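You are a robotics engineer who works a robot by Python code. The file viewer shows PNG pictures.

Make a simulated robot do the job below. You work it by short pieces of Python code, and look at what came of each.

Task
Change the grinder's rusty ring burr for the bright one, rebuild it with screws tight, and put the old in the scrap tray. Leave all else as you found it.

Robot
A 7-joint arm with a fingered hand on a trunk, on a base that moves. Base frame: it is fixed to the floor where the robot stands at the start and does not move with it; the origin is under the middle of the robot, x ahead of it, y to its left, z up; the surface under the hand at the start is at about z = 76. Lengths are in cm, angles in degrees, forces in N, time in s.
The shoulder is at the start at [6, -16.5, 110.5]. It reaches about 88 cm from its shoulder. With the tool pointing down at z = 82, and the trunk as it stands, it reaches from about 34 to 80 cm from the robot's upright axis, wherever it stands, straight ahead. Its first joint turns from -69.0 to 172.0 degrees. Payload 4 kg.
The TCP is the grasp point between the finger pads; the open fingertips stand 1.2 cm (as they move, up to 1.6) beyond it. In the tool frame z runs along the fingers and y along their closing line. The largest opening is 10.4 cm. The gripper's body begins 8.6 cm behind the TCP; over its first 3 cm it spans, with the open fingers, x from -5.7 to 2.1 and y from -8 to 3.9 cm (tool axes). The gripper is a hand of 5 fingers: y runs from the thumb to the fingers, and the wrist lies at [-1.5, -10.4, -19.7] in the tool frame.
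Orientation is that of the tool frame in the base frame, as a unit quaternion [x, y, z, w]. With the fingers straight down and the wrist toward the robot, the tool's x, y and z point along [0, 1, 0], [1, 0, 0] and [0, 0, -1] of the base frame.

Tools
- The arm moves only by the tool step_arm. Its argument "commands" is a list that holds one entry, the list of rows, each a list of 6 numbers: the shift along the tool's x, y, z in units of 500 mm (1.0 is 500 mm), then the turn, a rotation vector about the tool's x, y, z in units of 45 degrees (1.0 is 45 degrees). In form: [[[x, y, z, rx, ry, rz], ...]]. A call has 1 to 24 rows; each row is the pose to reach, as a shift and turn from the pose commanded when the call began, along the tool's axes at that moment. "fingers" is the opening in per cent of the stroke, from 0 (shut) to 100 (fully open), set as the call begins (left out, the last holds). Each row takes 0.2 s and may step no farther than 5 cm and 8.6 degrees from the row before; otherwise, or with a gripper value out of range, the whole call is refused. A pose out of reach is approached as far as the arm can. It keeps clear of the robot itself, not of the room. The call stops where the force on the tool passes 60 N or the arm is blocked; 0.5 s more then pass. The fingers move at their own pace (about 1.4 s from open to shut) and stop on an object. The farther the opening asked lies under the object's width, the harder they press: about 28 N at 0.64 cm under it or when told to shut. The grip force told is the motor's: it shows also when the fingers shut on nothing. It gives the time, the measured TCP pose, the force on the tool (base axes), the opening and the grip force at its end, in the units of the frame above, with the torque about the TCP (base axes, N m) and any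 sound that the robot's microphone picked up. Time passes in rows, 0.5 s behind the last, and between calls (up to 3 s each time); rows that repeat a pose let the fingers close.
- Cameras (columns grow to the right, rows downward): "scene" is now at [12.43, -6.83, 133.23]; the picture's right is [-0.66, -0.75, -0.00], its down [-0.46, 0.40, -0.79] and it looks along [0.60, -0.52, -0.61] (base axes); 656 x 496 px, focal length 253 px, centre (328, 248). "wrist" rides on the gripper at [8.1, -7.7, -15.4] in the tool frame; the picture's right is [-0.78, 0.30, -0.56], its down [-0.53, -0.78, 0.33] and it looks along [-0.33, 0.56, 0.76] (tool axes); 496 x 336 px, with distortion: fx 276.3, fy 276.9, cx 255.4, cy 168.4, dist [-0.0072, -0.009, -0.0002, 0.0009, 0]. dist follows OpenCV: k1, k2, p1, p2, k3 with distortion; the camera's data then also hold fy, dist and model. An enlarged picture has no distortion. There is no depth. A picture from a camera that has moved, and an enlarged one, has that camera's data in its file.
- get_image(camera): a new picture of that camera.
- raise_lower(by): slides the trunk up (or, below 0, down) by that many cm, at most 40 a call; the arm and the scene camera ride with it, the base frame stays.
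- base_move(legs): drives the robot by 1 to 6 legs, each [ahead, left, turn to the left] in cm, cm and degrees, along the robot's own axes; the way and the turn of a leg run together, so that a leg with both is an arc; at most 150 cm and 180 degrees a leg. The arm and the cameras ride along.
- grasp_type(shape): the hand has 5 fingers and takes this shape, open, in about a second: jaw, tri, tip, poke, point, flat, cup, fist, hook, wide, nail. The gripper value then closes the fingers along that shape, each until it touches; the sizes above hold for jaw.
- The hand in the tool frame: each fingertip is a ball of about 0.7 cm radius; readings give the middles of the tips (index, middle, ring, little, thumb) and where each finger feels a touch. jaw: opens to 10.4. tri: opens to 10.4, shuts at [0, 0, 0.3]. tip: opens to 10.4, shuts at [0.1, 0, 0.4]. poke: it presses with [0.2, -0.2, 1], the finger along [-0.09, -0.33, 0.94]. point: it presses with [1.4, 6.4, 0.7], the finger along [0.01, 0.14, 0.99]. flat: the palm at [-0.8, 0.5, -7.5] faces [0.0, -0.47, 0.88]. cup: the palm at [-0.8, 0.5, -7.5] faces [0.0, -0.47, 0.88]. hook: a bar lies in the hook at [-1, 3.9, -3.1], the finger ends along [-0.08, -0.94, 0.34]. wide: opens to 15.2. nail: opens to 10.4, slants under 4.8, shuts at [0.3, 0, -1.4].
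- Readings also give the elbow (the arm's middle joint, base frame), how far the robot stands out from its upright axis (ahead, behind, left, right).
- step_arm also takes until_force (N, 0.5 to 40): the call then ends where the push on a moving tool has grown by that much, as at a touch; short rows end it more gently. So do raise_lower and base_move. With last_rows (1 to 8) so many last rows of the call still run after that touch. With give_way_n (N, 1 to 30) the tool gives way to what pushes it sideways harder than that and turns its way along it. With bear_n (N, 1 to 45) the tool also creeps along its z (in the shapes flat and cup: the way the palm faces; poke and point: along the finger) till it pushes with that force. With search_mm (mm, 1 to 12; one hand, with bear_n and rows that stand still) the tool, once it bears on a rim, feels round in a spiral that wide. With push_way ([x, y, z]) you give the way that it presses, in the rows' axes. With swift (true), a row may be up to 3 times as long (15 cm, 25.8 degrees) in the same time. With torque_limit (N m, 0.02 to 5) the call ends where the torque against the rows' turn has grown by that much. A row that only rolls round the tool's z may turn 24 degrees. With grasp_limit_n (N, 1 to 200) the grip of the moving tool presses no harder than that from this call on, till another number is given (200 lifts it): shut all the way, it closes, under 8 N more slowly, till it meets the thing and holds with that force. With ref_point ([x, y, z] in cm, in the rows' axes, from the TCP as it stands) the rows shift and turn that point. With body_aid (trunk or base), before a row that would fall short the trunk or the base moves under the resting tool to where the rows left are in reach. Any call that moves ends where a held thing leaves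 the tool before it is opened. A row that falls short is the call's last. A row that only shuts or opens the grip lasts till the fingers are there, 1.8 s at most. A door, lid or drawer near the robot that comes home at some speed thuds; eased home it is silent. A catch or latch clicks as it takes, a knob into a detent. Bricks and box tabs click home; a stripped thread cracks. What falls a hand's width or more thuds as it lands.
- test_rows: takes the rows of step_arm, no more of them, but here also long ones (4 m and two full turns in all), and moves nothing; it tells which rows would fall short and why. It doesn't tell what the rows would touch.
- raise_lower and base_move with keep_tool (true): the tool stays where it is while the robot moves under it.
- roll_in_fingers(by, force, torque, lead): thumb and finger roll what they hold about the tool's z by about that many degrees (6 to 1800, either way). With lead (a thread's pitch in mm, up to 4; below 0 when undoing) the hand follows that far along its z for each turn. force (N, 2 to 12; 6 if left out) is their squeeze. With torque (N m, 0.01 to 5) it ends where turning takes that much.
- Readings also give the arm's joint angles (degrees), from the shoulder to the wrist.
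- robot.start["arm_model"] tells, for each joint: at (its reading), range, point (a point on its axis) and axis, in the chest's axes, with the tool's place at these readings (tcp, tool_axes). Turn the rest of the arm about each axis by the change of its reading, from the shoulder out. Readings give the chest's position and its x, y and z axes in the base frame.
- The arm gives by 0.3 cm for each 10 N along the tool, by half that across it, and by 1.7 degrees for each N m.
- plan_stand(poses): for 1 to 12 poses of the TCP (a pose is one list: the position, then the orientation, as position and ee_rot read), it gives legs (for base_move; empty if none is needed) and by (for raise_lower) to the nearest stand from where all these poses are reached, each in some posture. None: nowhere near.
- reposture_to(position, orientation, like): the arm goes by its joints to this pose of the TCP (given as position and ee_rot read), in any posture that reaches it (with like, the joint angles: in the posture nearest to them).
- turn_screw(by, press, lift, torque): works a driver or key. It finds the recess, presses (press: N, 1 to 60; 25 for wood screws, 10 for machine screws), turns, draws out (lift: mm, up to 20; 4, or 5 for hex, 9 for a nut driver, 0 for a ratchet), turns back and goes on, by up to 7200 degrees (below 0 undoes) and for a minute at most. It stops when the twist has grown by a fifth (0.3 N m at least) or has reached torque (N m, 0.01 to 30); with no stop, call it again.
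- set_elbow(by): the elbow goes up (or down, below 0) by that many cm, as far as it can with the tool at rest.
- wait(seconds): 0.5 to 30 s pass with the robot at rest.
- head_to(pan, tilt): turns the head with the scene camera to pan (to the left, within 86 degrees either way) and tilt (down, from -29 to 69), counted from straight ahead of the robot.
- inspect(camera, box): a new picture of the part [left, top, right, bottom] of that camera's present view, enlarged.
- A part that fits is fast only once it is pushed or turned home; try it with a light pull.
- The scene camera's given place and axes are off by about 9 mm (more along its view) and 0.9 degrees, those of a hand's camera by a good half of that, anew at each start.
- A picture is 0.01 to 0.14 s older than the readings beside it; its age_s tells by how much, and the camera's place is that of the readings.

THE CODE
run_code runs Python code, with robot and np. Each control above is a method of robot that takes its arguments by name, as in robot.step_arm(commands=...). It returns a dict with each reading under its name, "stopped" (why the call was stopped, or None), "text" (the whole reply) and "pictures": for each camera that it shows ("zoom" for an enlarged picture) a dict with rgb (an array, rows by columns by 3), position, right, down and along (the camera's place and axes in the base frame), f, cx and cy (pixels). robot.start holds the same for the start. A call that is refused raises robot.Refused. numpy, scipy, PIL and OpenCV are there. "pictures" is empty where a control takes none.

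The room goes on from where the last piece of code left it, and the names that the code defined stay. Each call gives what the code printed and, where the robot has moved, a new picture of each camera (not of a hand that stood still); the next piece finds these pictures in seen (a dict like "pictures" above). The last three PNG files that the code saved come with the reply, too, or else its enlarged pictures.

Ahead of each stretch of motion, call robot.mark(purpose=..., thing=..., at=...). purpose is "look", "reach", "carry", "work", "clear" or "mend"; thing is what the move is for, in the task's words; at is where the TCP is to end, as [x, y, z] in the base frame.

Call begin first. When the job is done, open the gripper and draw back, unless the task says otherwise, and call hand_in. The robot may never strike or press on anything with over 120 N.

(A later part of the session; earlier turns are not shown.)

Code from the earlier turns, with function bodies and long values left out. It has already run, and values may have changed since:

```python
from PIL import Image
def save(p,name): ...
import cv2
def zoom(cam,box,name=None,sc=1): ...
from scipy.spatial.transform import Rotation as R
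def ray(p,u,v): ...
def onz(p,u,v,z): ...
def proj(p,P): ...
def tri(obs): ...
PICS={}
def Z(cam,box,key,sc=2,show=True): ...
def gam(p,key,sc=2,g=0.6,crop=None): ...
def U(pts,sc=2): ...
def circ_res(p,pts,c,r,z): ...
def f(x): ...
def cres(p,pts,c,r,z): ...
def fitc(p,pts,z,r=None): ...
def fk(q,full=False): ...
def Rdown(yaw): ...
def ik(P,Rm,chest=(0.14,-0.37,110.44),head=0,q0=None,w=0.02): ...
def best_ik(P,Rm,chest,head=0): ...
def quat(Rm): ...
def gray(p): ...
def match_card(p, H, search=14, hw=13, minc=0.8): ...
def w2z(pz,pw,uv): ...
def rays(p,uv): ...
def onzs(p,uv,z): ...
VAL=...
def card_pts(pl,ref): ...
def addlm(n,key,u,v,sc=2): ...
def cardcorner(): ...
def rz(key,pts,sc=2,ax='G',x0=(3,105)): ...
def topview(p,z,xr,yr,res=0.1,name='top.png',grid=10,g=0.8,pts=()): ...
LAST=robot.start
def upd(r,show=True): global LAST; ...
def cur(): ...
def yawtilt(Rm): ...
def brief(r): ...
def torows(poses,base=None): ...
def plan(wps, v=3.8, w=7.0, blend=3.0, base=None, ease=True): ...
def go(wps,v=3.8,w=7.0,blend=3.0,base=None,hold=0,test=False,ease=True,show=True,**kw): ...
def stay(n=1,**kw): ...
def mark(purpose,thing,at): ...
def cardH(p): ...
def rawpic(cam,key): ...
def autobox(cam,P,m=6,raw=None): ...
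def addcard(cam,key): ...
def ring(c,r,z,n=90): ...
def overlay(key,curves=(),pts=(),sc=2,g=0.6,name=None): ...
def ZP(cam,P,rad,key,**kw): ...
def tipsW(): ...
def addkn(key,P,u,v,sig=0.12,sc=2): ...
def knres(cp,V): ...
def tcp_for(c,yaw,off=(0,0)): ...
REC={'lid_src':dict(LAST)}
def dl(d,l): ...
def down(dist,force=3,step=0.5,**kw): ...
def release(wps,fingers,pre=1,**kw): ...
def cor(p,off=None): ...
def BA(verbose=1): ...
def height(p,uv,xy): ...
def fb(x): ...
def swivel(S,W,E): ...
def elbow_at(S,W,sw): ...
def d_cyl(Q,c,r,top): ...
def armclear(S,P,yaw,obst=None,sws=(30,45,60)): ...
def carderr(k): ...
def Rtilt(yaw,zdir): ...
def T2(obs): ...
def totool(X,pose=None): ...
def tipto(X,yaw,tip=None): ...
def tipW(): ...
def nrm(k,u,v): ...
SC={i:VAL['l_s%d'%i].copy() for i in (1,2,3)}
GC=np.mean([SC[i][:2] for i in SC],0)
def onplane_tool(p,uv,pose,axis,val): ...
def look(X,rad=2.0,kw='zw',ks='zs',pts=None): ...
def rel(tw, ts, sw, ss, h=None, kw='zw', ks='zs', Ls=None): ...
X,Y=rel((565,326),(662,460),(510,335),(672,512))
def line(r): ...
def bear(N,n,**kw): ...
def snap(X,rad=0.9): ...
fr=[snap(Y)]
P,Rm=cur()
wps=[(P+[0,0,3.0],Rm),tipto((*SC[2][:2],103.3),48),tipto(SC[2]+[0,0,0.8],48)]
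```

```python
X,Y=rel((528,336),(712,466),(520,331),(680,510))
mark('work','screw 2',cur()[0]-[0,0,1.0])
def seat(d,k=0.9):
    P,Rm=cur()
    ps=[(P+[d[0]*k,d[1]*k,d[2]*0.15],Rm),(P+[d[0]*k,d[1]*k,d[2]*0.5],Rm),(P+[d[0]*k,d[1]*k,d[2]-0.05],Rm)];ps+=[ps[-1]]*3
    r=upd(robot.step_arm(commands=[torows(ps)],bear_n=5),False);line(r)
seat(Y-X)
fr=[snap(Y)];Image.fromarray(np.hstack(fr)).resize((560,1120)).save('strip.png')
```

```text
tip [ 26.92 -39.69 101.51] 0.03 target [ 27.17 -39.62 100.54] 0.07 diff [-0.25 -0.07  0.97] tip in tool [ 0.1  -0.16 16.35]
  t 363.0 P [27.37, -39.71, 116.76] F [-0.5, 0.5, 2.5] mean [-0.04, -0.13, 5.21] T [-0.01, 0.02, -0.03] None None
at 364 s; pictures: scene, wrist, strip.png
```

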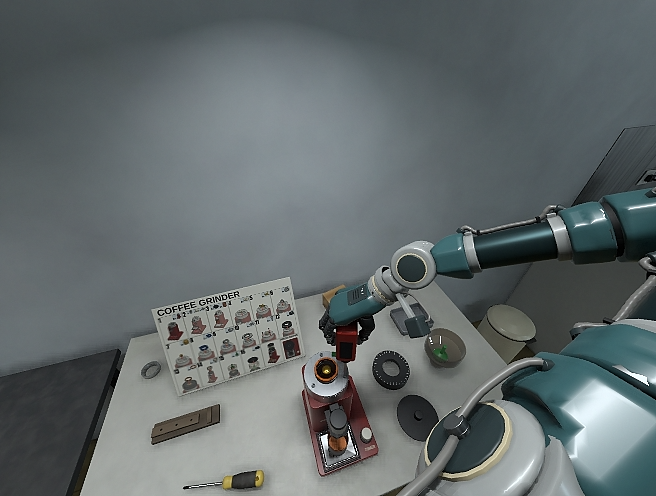

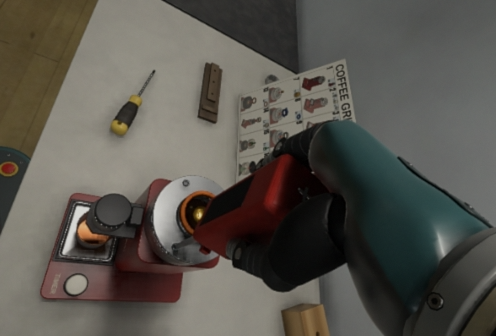

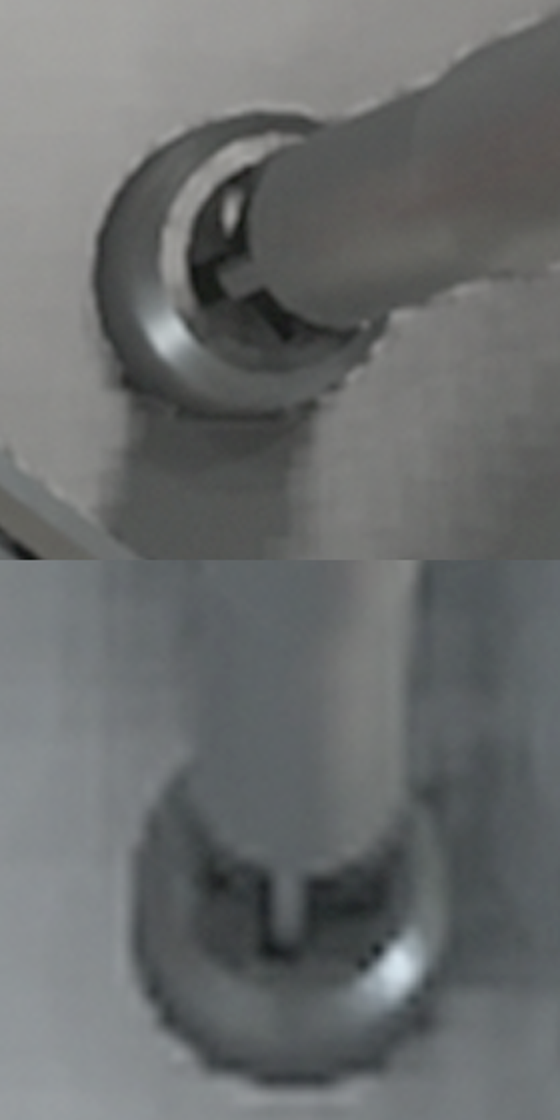

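```python
fr=[snap(Y)]
bear(14,18);fr.append(snap(Y))
P,Rm=cur()
mark('clear','screw 2',P+[0,0,3.5])
go([(P+[0,0,0.5],Rm),(P+[0,0,3.8],Rm)],v=0.9,blend=0.2);fr.append(snap(Y))
Image.fromarray(np.hstack(fr)).save('strip.png')
ZP('scene',(*GC,100),7,'s18');overlay('s18',pts=[SC[i] for i in SC])
```

```text
t 370.9 P [27.26, -39.59, 116.88] F [-0.7, 0.2, 11.1] mean [-0.13, 0.15, 10.81] T [0.0, 0.02, 0.01] None None
t 373.5 P [27.42, -39.52, 120.12] yaw/tilt (np.float64(48.06), array([-0.39,  0.27])) F [0.3, -0.3, -2.4] T [0.01, -0.03, -0.01] w 3.19 ff 28.3 stop None
   tips [[0.7, 2.66, 0.4], [-1.07, 2.54, 0.38], [-2.75, 1.71, 0.0], [-4.35, 2.01, -1.16], [0.31, -2.43, 0.14]] q [32.7, 117.4, -51.2, 135.7, 122.5, -31.4, -41.0] elb [-4.98, -58.43, 153.87] chest [-4.46, -11.57, 141.55]
    {'touch': [[0.68, 2.25, 0.39], [-1.11, 2.22, 0.39], None, None, [0.25, -1.9, 0.22]], "joints allow a turn about the tool's z of": [20.0, -190.0]}
at 373 s; pictures: scene, wrist, strip.png, s18.png
```

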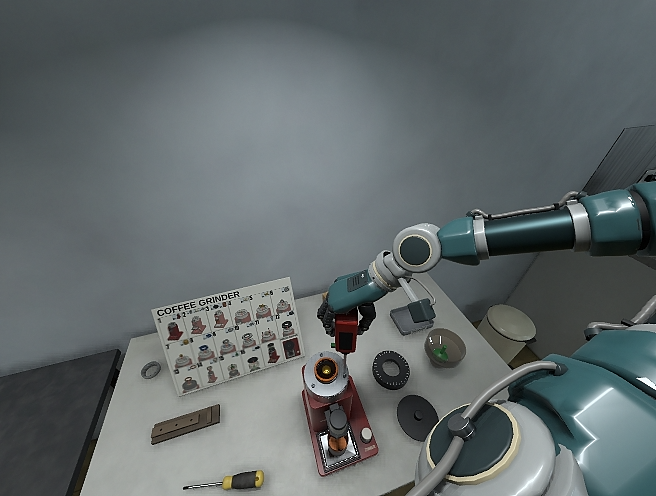

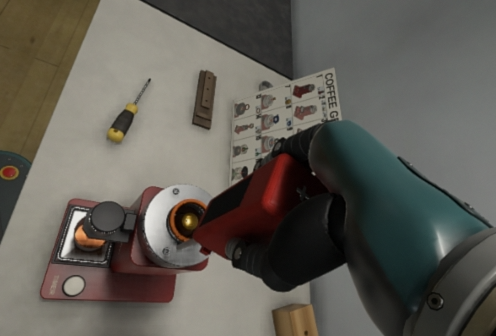

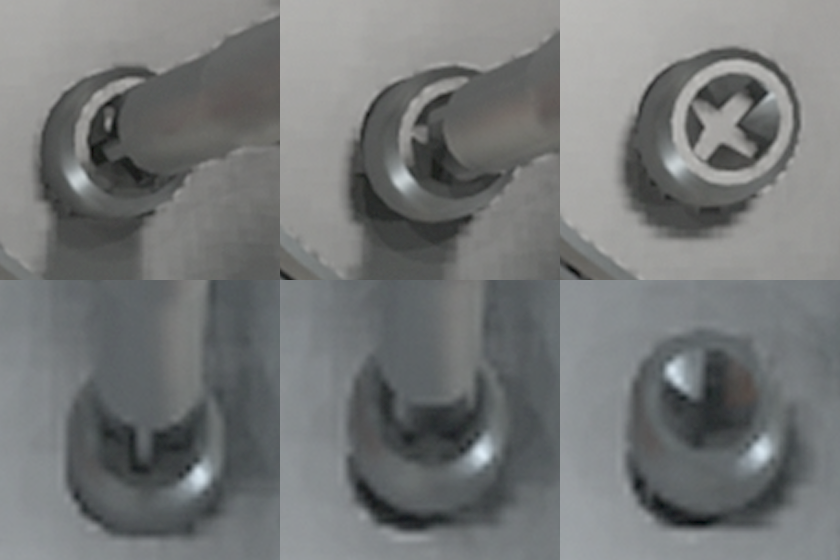

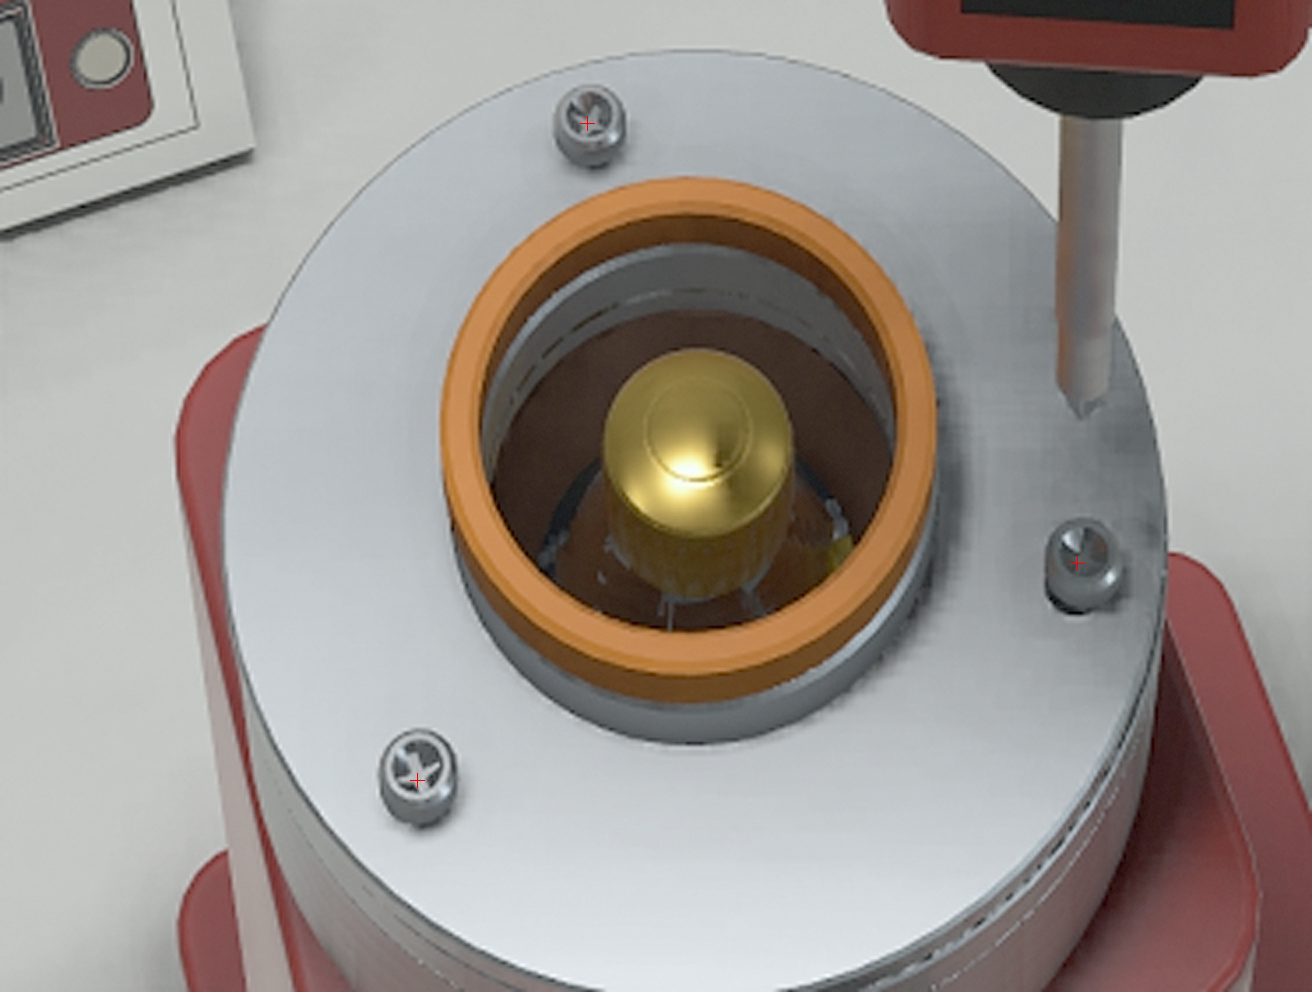

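```python
BH=VAL['l_bhole'].copy();TIP=np.array([-0.05,-0.05,16.7])
mark('carry','electric driver',(58.4,-66.4,93))
wps=[tipto((36,-50,104.5),25),tipto((52,-62,97),-2),tipto((*BH[:2],90),-9),tipto((*BH[:2],86.5),-9)]
r=go(wps,test=True,blend=4,v=3.3)
if 'every row is in reach' in r['text']:
    go(wps,blend=4,v=3.3,hold=1)
    look(BH+[0,0,2],rad=3.5,pts=[tipW(),BH])
```

```text
17 rows: every row is in reach
fingertips at the last pose, as now bent (base frame): [[61.4, -66.3, 103.1], [61.0, -68.1, 103.2], [59.8, -69.6, 103.6], [60.0, -71.1, 104.8], [56.3, -65.9, 103.3]]
t 378.3 P [58.48, -66.59, 103.31] yaw/tilt (np.float64(-9.08), array([ 0.38, -0.27])) F [-0.2, 0.4, -2.4] T [0.0, 0.02, 0.0] w 3.21 ff 28.2 stop None
   tips [[0.55, 2.69, 0.39], [-1.07, 2.54, 0.38], [-2.75, 1.71, 0.0], [-4.35, 2.01, -1.16], [0.16, -2.39, 0.21]] q [42.8, 49.2, -22.2, 44.7, 59.7, -50.7, -15.9] elb [18.38, -52.8, 126.29] chest [-4.13, -11.58, 141.54]
    {'touch': [[0.47, 2.32, 0.46], [-1.06, 2.26, 0.37], [-2.23, 1.84, -0.06], None, [0.06, -1.87, 0.24]], "joints allow a turn about the tool's z of": [80.0, -20.0]}
zw [array([589., 302.]), array([459., 340.])]
zs [array([694., 400.]), array([675., 615.])]
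at 378 s; pictures: scene, wrist, zw.png, zs.png
```

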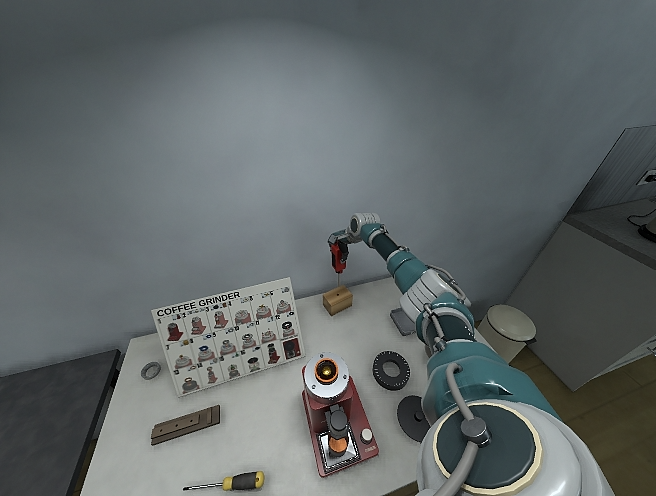

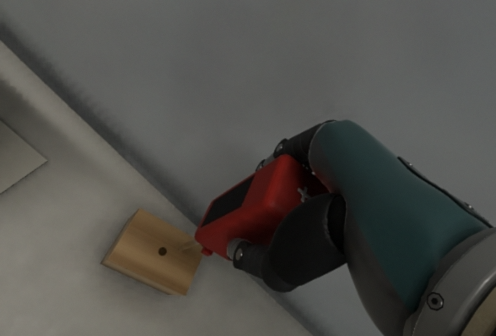

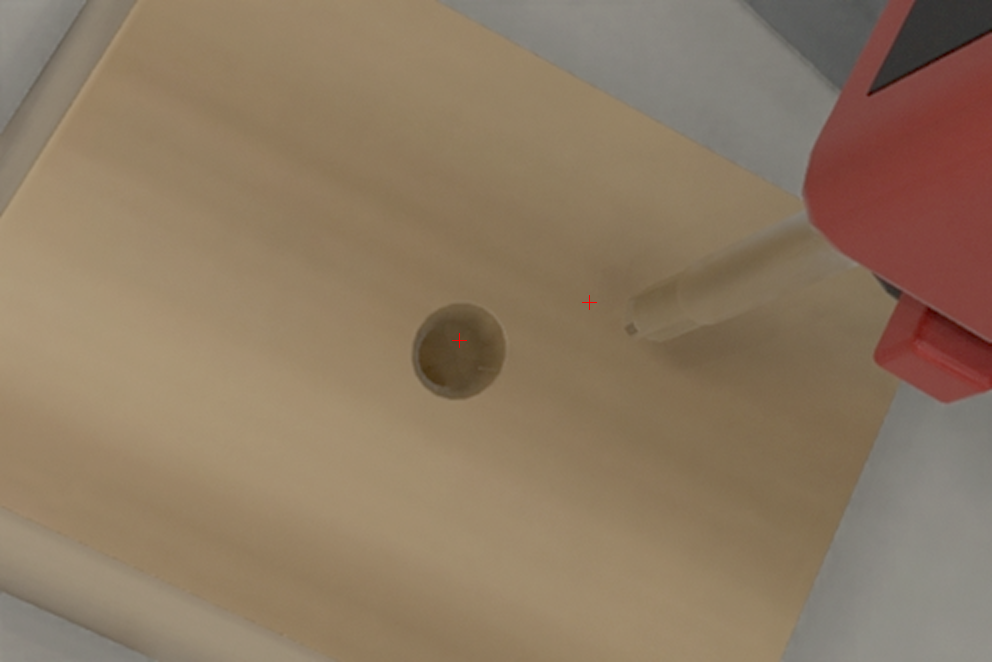

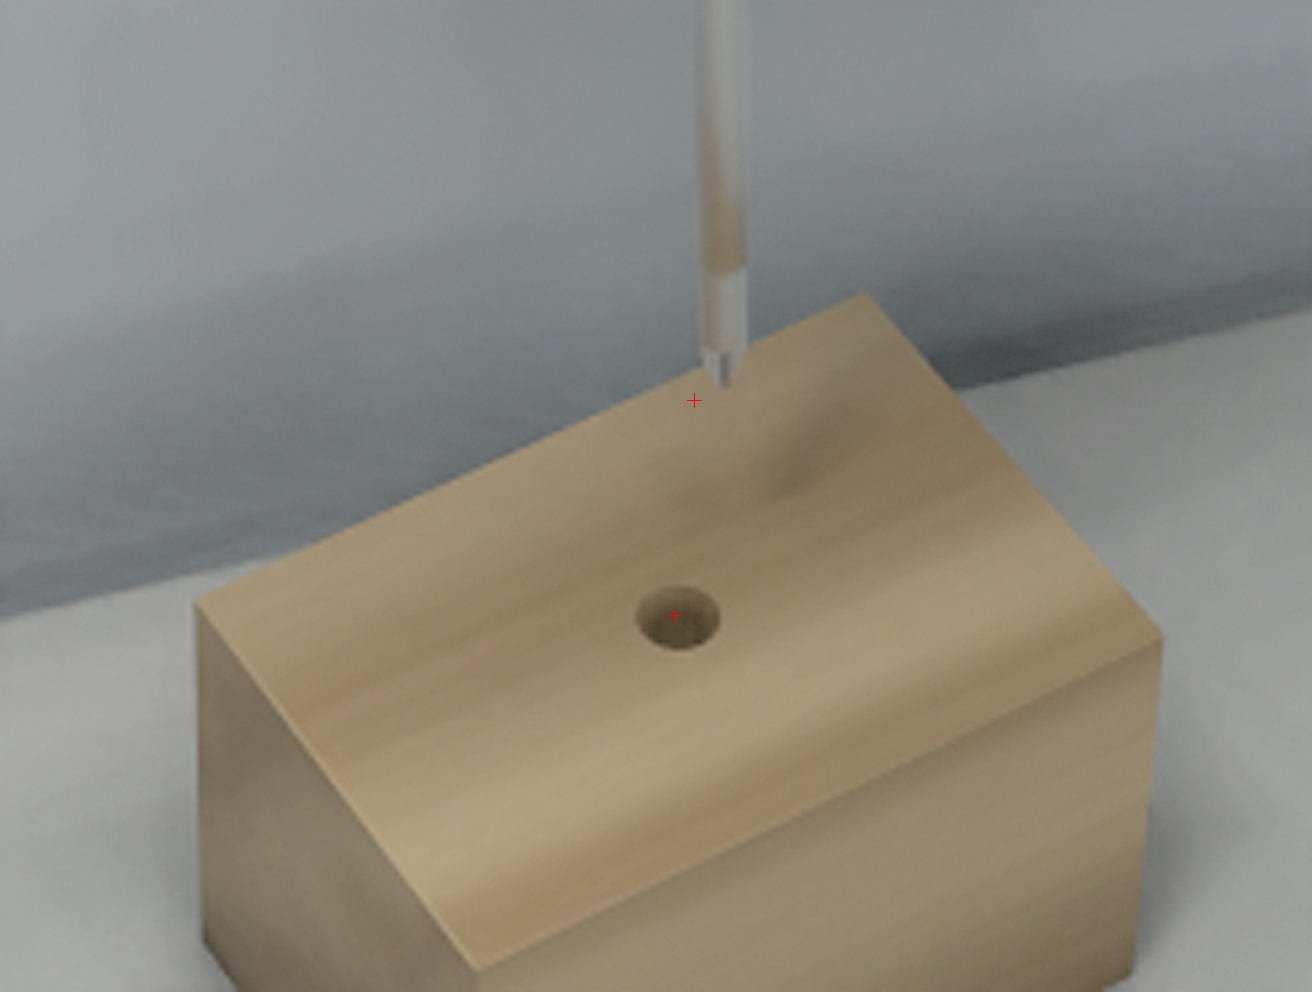

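```python
X,Y=rel((628,324),(723,390),(459,351),(678,618))
P,Rm=cur();tl=totool(X);TIP=tl
ax=Rm@(tl-np.array([-0.2,0.15,0]));ax/=np.linalg.norm(ax);print('axis',ax)
Rn=R.from_rotvec(np.cross(ax,[0,0,-1])).as_matrix()@Rm
go([tipto((Y[0],Y[1],Y[2]+2.2),Rn,tl)],v=1.2,hold=1)
look(BH+[0,0,1],rad=3.0,pts=[tipW(),Y])
```

```text
tip [ 58.47 -67.2   86.5 ] 0.03 target [ 58.41 -66.5   82.68] 0.03 diff [ 0.07 -0.71  3.82] tip in tool [-0.55 -0.03 16.81]
axis [-0.01 -0.02 -1.  ]
t 379.3 P [58.38, -66.28, 101.81] yaw/tilt (np.float64(-8.93), array([0.66, 1.17])) F [-0.5, -0.2, -3.1] T [0.03, -0.01, -0.02] w 3.21 ff 28.0 stop None
   tips [[0.55, 2.69, 0.39], [-1.07, 2.54, 0.38], [-2.75, 1.71, 0.0], [-4.35, 2.01, -1.16], [0.16, -2.39, 0.21]] q [42.1, 48.2, -21.4, 42.7, 61.4, -49.5, -17.9] elb [18.63, -52.33, 125.65] chest [-4.13, -11.58, 141.54]
    {'touch': [[0.52, 2.37, 0.4], [-1.05, 2.16, 0.41], [-2.25, 1.82, -0.01], None, [0.14, -1.88, 0.27]], "joints allow a turn about the tool's z of": [80.0, -20.0]}
zw [array([555., 306.]), array([479., 343.])]
zs [array([681., 450.]), array([681., 570.])]
at 379 s; pictures: scene, wrist, zw.png, zs.png
```

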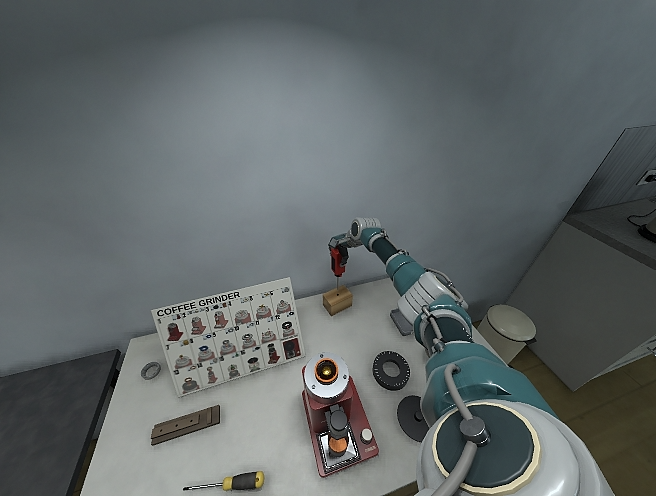

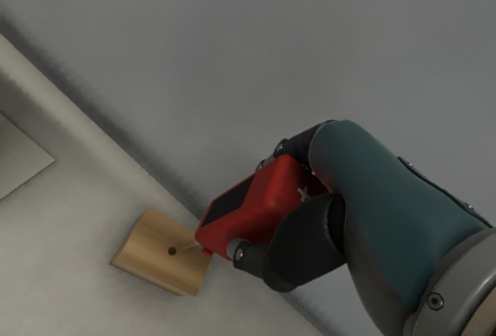

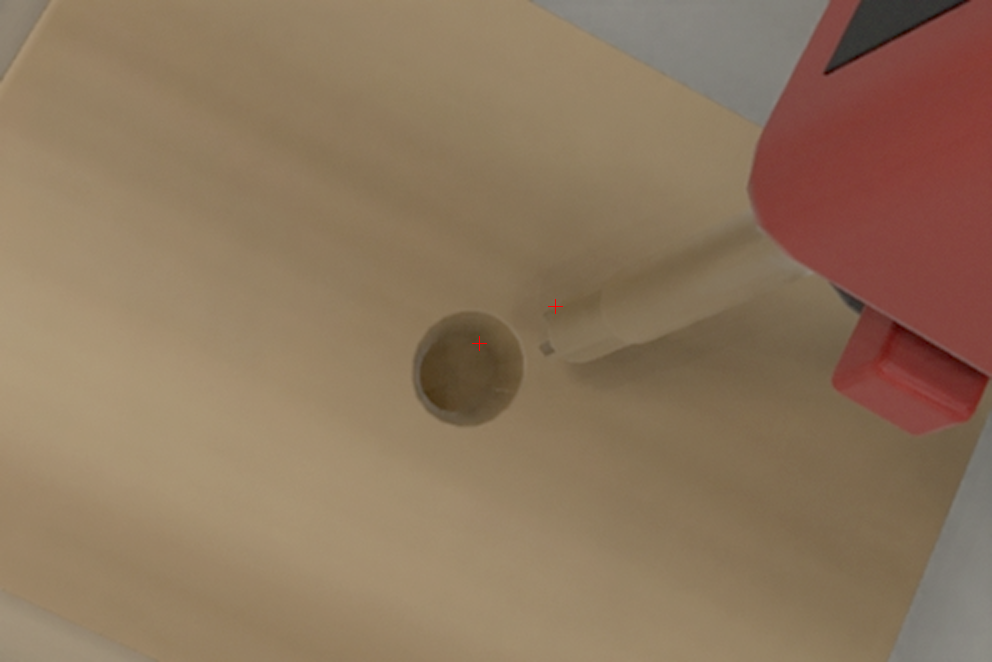

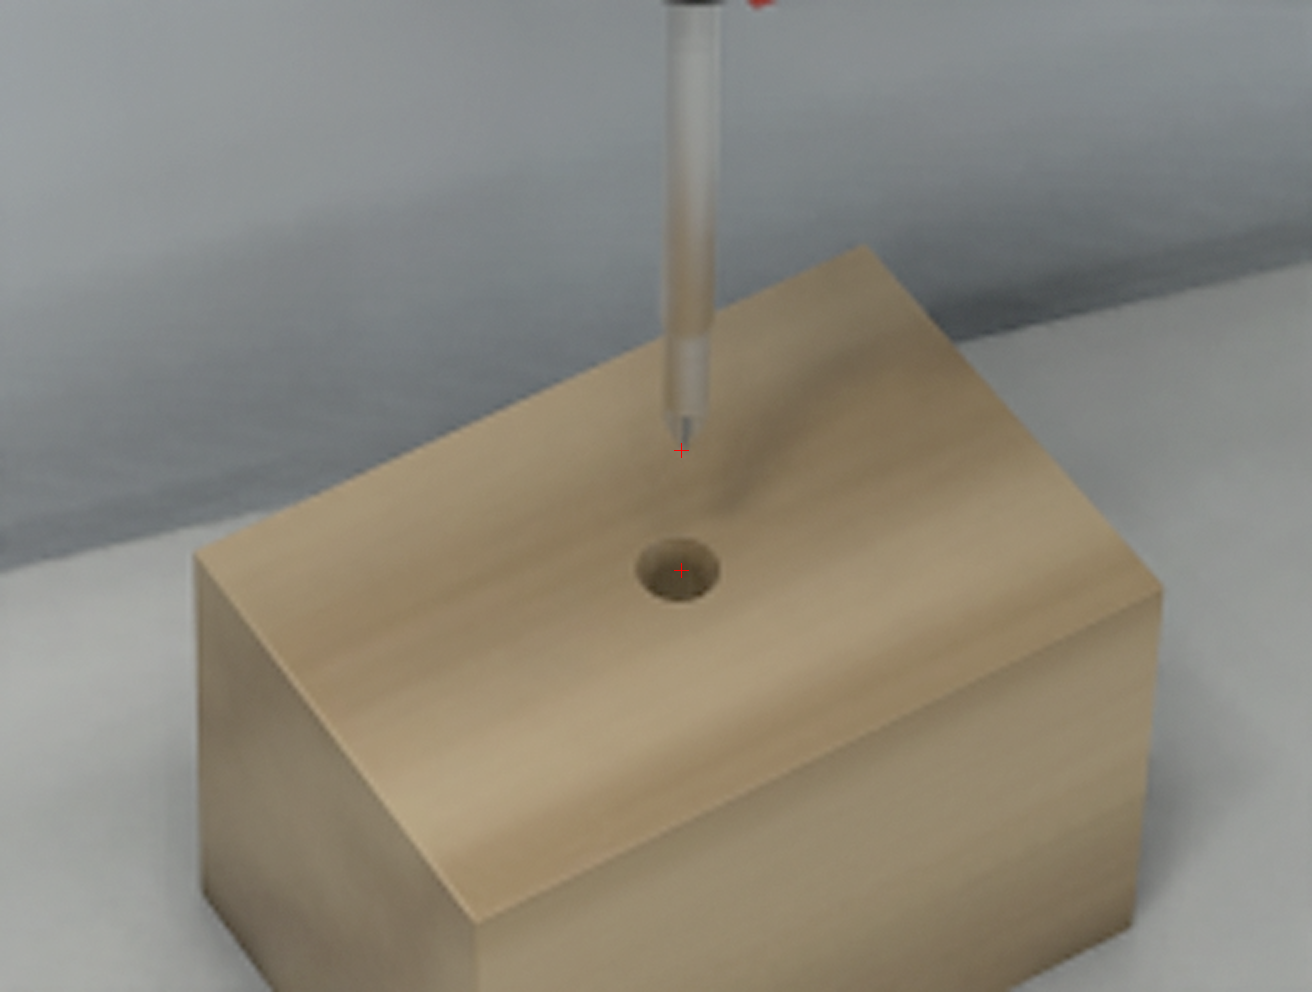

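```python
X,Y=rel((546,342),(685,450),(468,368),(678,569))
if np.linalg.norm((X-Y)[:2])>0.25:
    P,Rm=cur();d=Y-X;go([(P+[d[0],d[1],-0.8],Rm)],v=1,ease=False)
upd(robot.raise_lower(by=-9.4,until_force=4))
print(tipW())
ZP('scene',(*BH[:2],88),9,'z');gam(PICS['z'],'z')
```

```text
tip [ 58.07 -66.29  85.47] 0.09 target [ 58.11 -66.28  83.14] 0.08 diff [-0.04 -0.01  2.33] tip in tool [-0.41 -0.44 16.33]
t 385.5 P [58.42, -66.29, 92.96] yaw/tilt (np.float64(-9.01), array([0.57, 1.09])) F [-0.6, -0.3, -0.7] T [-0.01, 0.06, -0.02] w 3.23 ff 27.5 stop the force on the tool changed by as much as was asked; the commanded pose is now the measured one
   tips [[0.59, 2.7, 0.43], [-1.07, 2.54, 0.38], [-2.75, 1.71, 0.0], [-4.35, 2.01, -1.16], [0.22, -2.45, 0.24]] q [42.9, 48.4, -22.2, 42.2, 61.8, -49.7, -18.0] elb [18.55, -52.46, 116.88] chest [-4.15, -11.6, 132.51]
    {'touch': [[0.75, 2.3, 0.46], [-1.1, 2.15, 0.43], None, None, [0.29, -1.95, 0.24]]}
[ 58.47 -66.5   76.14]
at 386 s; pictures: scene, wrist, z.png
```

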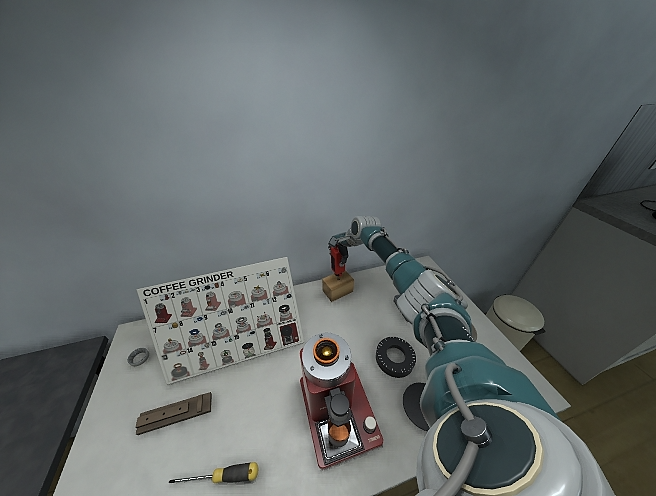

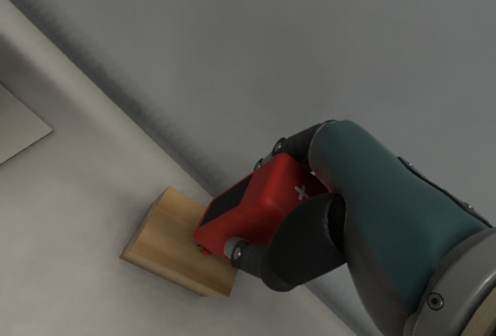

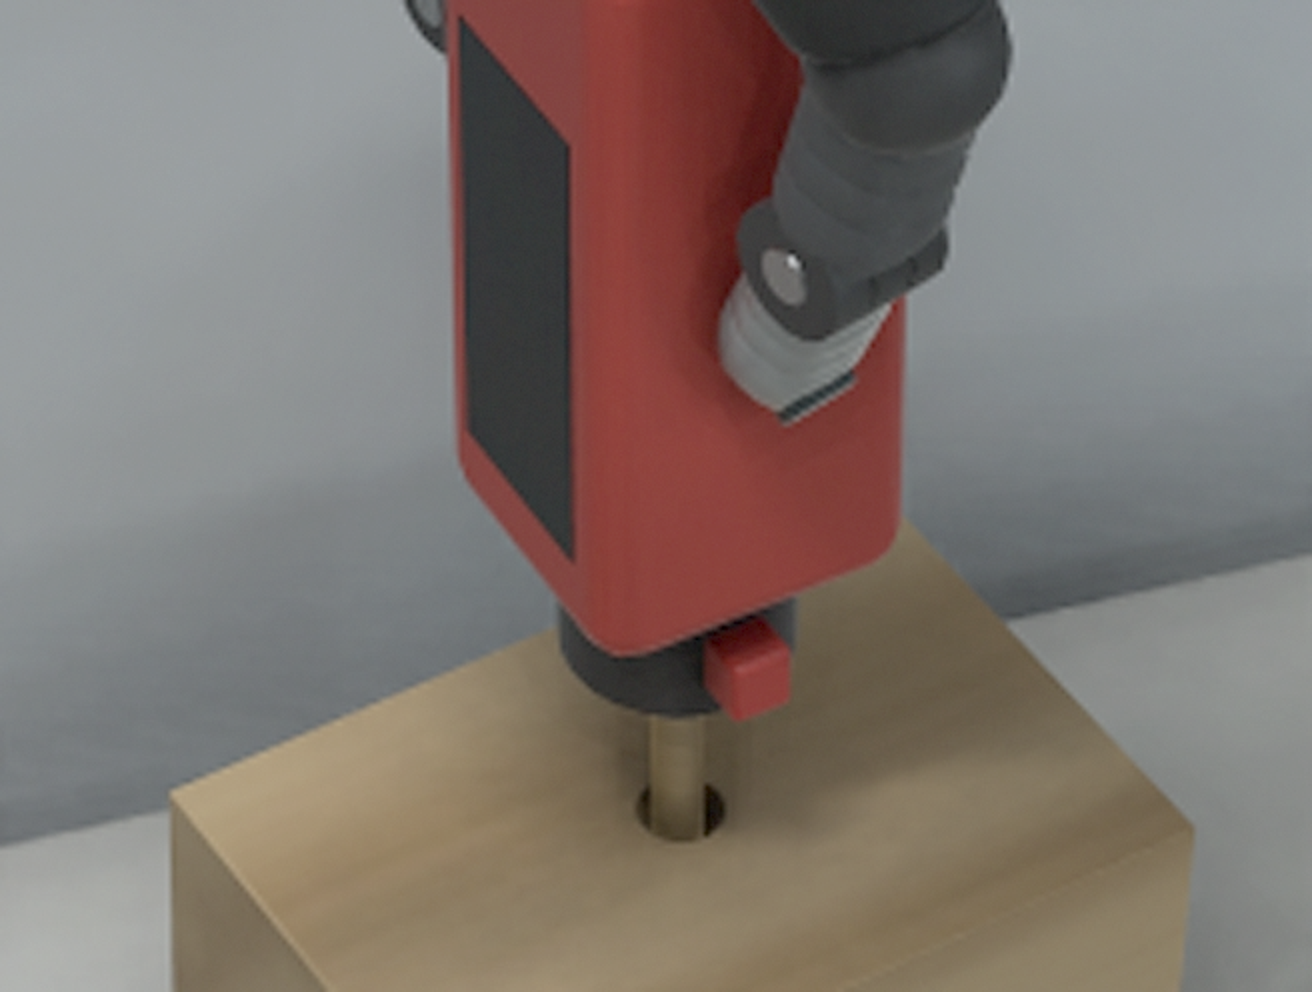

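```python
REC['drv_dst']=dict(LAST)
P,Rm=cur();GC=np.array([30.98,-37.0]);PY=61.5
mark('reach','burr plate',(*GC,101))
release([(P+[0,0,10],Rm),((45,-54,108),18),((*GC,107.5),PY),((*GC,105),PY)],72,pre=2,blend=4)
upd(robot.grasp_type(shape='tri'))
ZP('wrist',(*GC,100.5),6.3,'w19');overlay('w19',[ring(GC,5.6,99.9),ring(GC,2.82,101.6,40)],pts=[SC[i]+[0,0,0.35] for i in SC])
ZP('scene',(*GC,101),7,'s19');overlay('s19',[ring(GC,5.6,99.9),ring(GC,2.82,101.6,40)],pts=list(tipsW()[[0,1,4]]))
```

```text
t 391.9 P [30.93, -37.02, 105.08] yaw/tilt (np.float64(61.51), array([ 0.11, -0.03])) F [0.5, 0.1, -0.2] T [-0.01, -0.01, -0.01] w 7.44 ff 0.1 stop None
   tips [[0.52, 4.55, 0.35], [-1.15, 4.39, 0.34], [-2.77, 4.53, -0.01], [-4.3, 4.51, -1.28], [0.02, -4.59, 0.27]] q [-23.8, 67.0, 21.9, 127.5, 92.1, -69.2, -36.8] elb [-2.08, -59.26, 120.0] chest [-4.43, -11.46, 132.52]
    {"joints allow a turn about the tool's z of": [50.0, -180.0]}
t 392.8 P [30.93, -37.03, 105.08] yaw/tilt (np.float64(61.51), array([ 0.11, -0.03])) F [0.4, 0.5, 0.0] T [-0.01, 0.01, 0.0] w 10.38 ff 0.1 stop None
   tips [[0.93, 5.86, 0.24], [-0.86, 5.88, 0.46], [-2.49, -0.73, -5.07], [-3.69, -0.9, -5.8], [-0.04, -5.94, 0.23]] q [-23.9, 67.0, 21.9, 127.5, 92.1, -69.2, -36.8] elb [-2.08, -59.26, 120.0] chest [-4.44, -11.46, 132.52]
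at 393 s; pictures: scene, wrist, w19.png, s19.png
```

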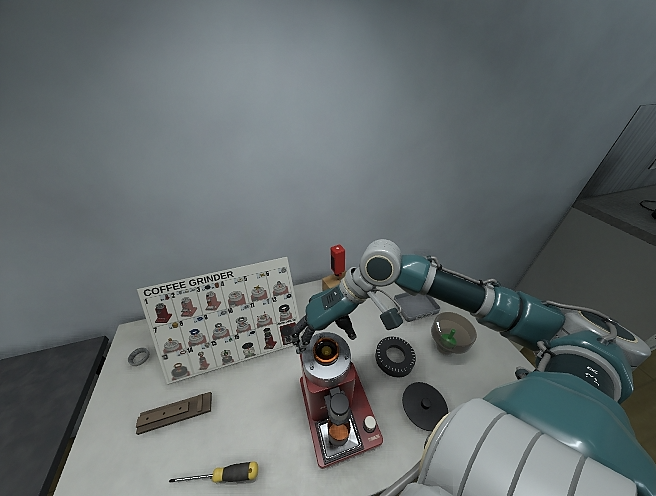

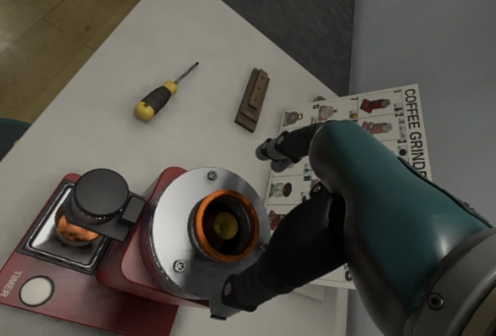

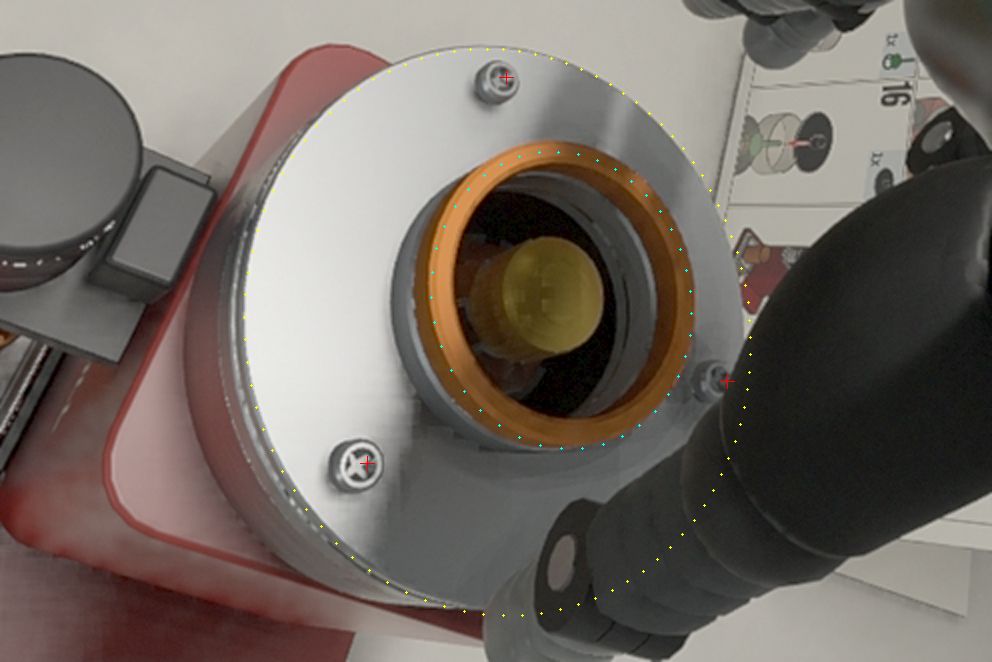

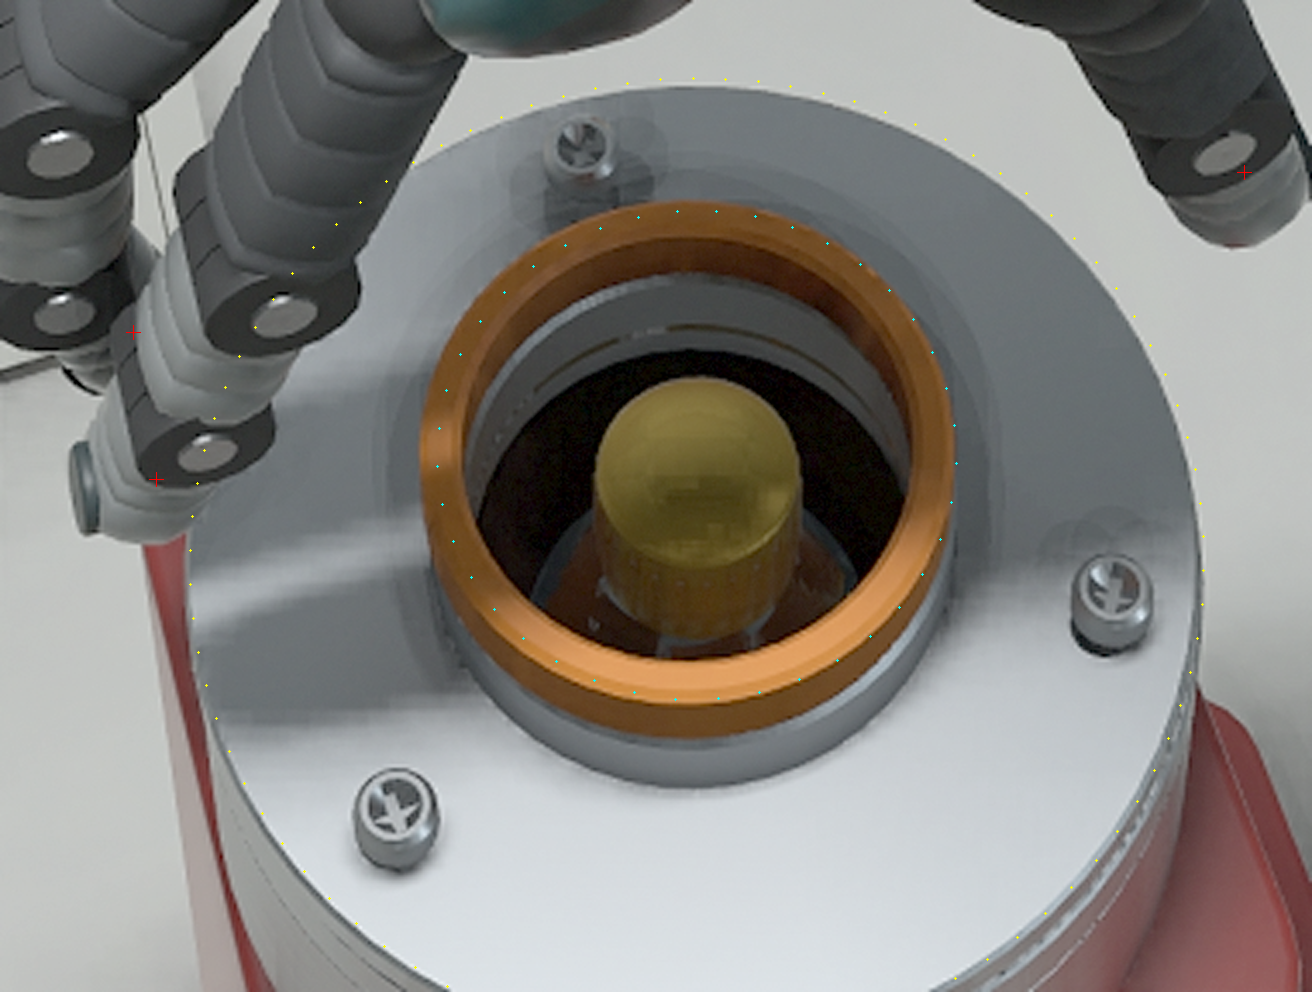

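```python
Pp=tcp_for((30.97,-36.97,102.0),PY,(0,0.05))
go([(Pp,PY)],v=1.3,fingers=70)
down(1.4,2,0.28)
ZP('wrist',(*GC,100.5),6.3,'z');overlay('z',pts=list(tipsW()[[0,1,4]]))
```

```text
t 394.2 P [31.06, -37.04, 102.15] yaw/tilt (np.float64(61.4), array([0.14, 0.08])) F [0.1, -0.4, -0.2] T [0.01, -0.03, 0.01] w 7.51 ff 0.7 stop None
   tips [[0.99, 4.26, 0.4], [-0.97, 4.31, 0.3], [-2.55, -0.71, -5.46], [-3.63, -0.91, -6.18], [0.12, -4.53, 0.27]] q [-24.2, 65.2, 17.4, 125.8, 89.0, -66.3, -39.4] elb [-2.89, -58.69, 119.31] chest [-4.43, -11.46, 132.52]
    {"joints allow a turn about the tool's z of": [60.0, -180.0]}
t 395.5 P [30.88, -36.96, 101.27] yaw/tilt (np.float64(61.4), array([0.25, 0.05])) F [-0.1, 0.3, 2.7] T [0.05, -0.05, -0.06] w 7.11 ff 0.0 stop stopped in row 4: the force on the tool changed by as much as was asked; the commanded pose now lies on the row's line, as far along as the tool got
   tips [[0.9, 4.45, 0.41], [-0.97, 4.31, 0.3], [-2.55, -0.71, -5.46], [-3.63, -0.91, -6.18], [0.12, -4.53, 0.27]] q [-24.4, 64.7, 16.7, 125.5, 88.4, -65.8, -40.1] elb [-2.61, -58.81, 118.91] chest [-4.46, -11.46, 132.52]
    {'touch': [None, [-1.06, 4.31, 1.24], None, None, None], "joints allow a turn about the tool's z of": [60.0, -180.0], 'stopped in row 4': "the force on the tool changed by as much as was asked; the commanded pose now lies on the row's line, as far along as the tool got"}
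at 396 s; pictures: scene, wrist, z.png
```

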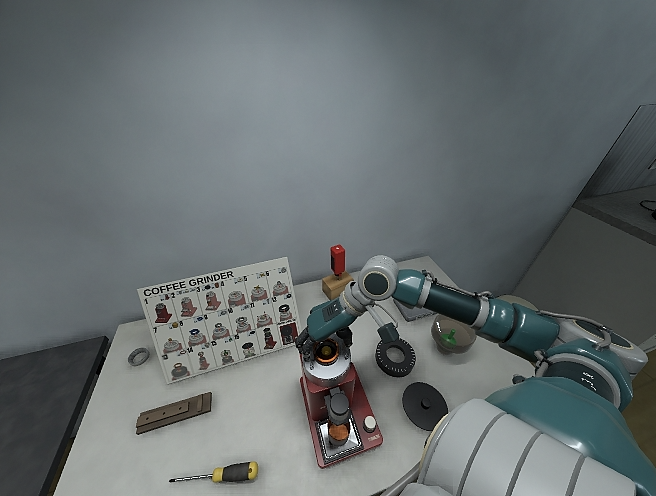

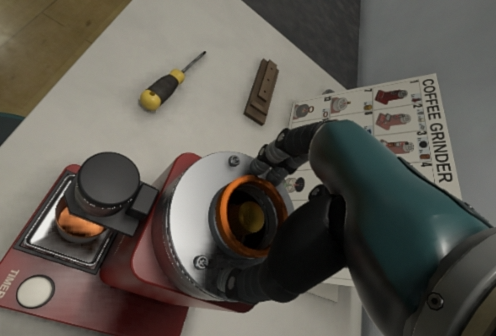

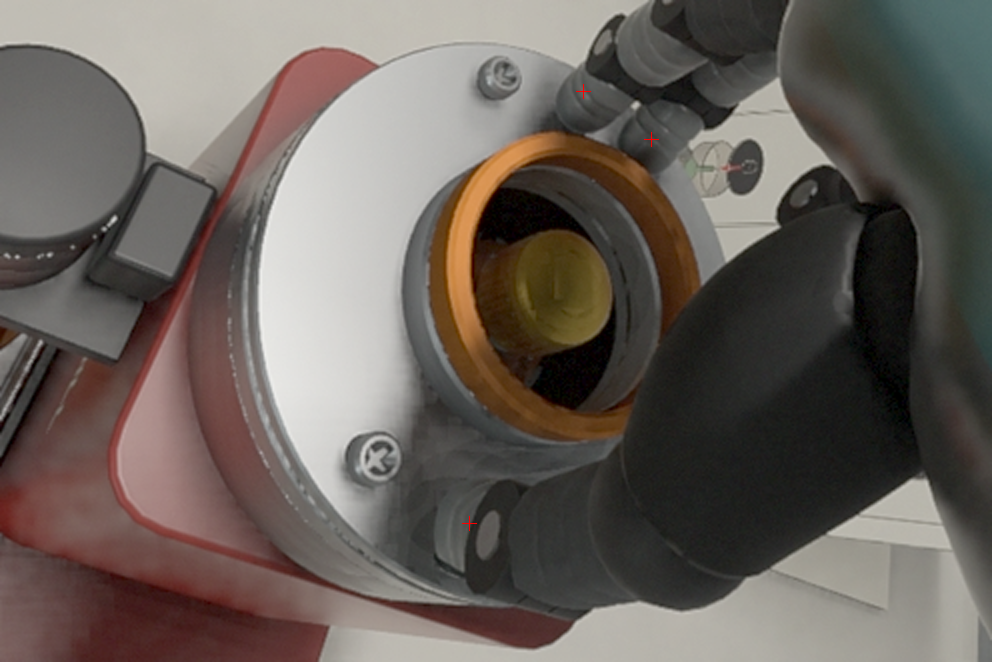

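```python
upd(robot.step_arm(commands=[[[0]*6]*5],fingers=0,grasp_limit_n=18,bear_n=3))
REC['pl_src']=dict(LAST)
ZP('wrist',(*GC,100.5),6.3,'z');gam(PICS['z'],'z')
ZP('scene',(*GC,101),7,'z2');gam(PICS['z2'],'z2')
```

```text
t 397.9 P [30.96, -37.02, 101.32] yaw/tilt (np.float64(61.4), array([ 0.11, -0.03])) F [-0.5, 0.0, 3.4] T [-0.04, 0.05, -0.05] w 4.82 ff 18.4 stop None
   tips [[0.92, 3.26, 0.4], [-0.85, 3.1, 0.27], [-2.56, -0.7, -6.01], [-3.52, -0.83, -6.62], [0.22, -3.38, 0.33]] q [-24.1, 64.9, 16.2, 125.4, 88.2, -65.7, -39.8] elb [-2.31, -58.43, 118.95] chest [-4.47, -11.42, 132.52]
    {'mean force': [-0.2, 0.29, 2.63], 'touch': [[0.84, 2.82, 0.36], [-0.81, 2.71, 0.3], None, None, [0.06, -2.99, 0.35]], "joints allow a turn about the tool's z of": [60.0, -180.0]}
at 398 s; pictures: scene, wrist, z.png, z2.png
```

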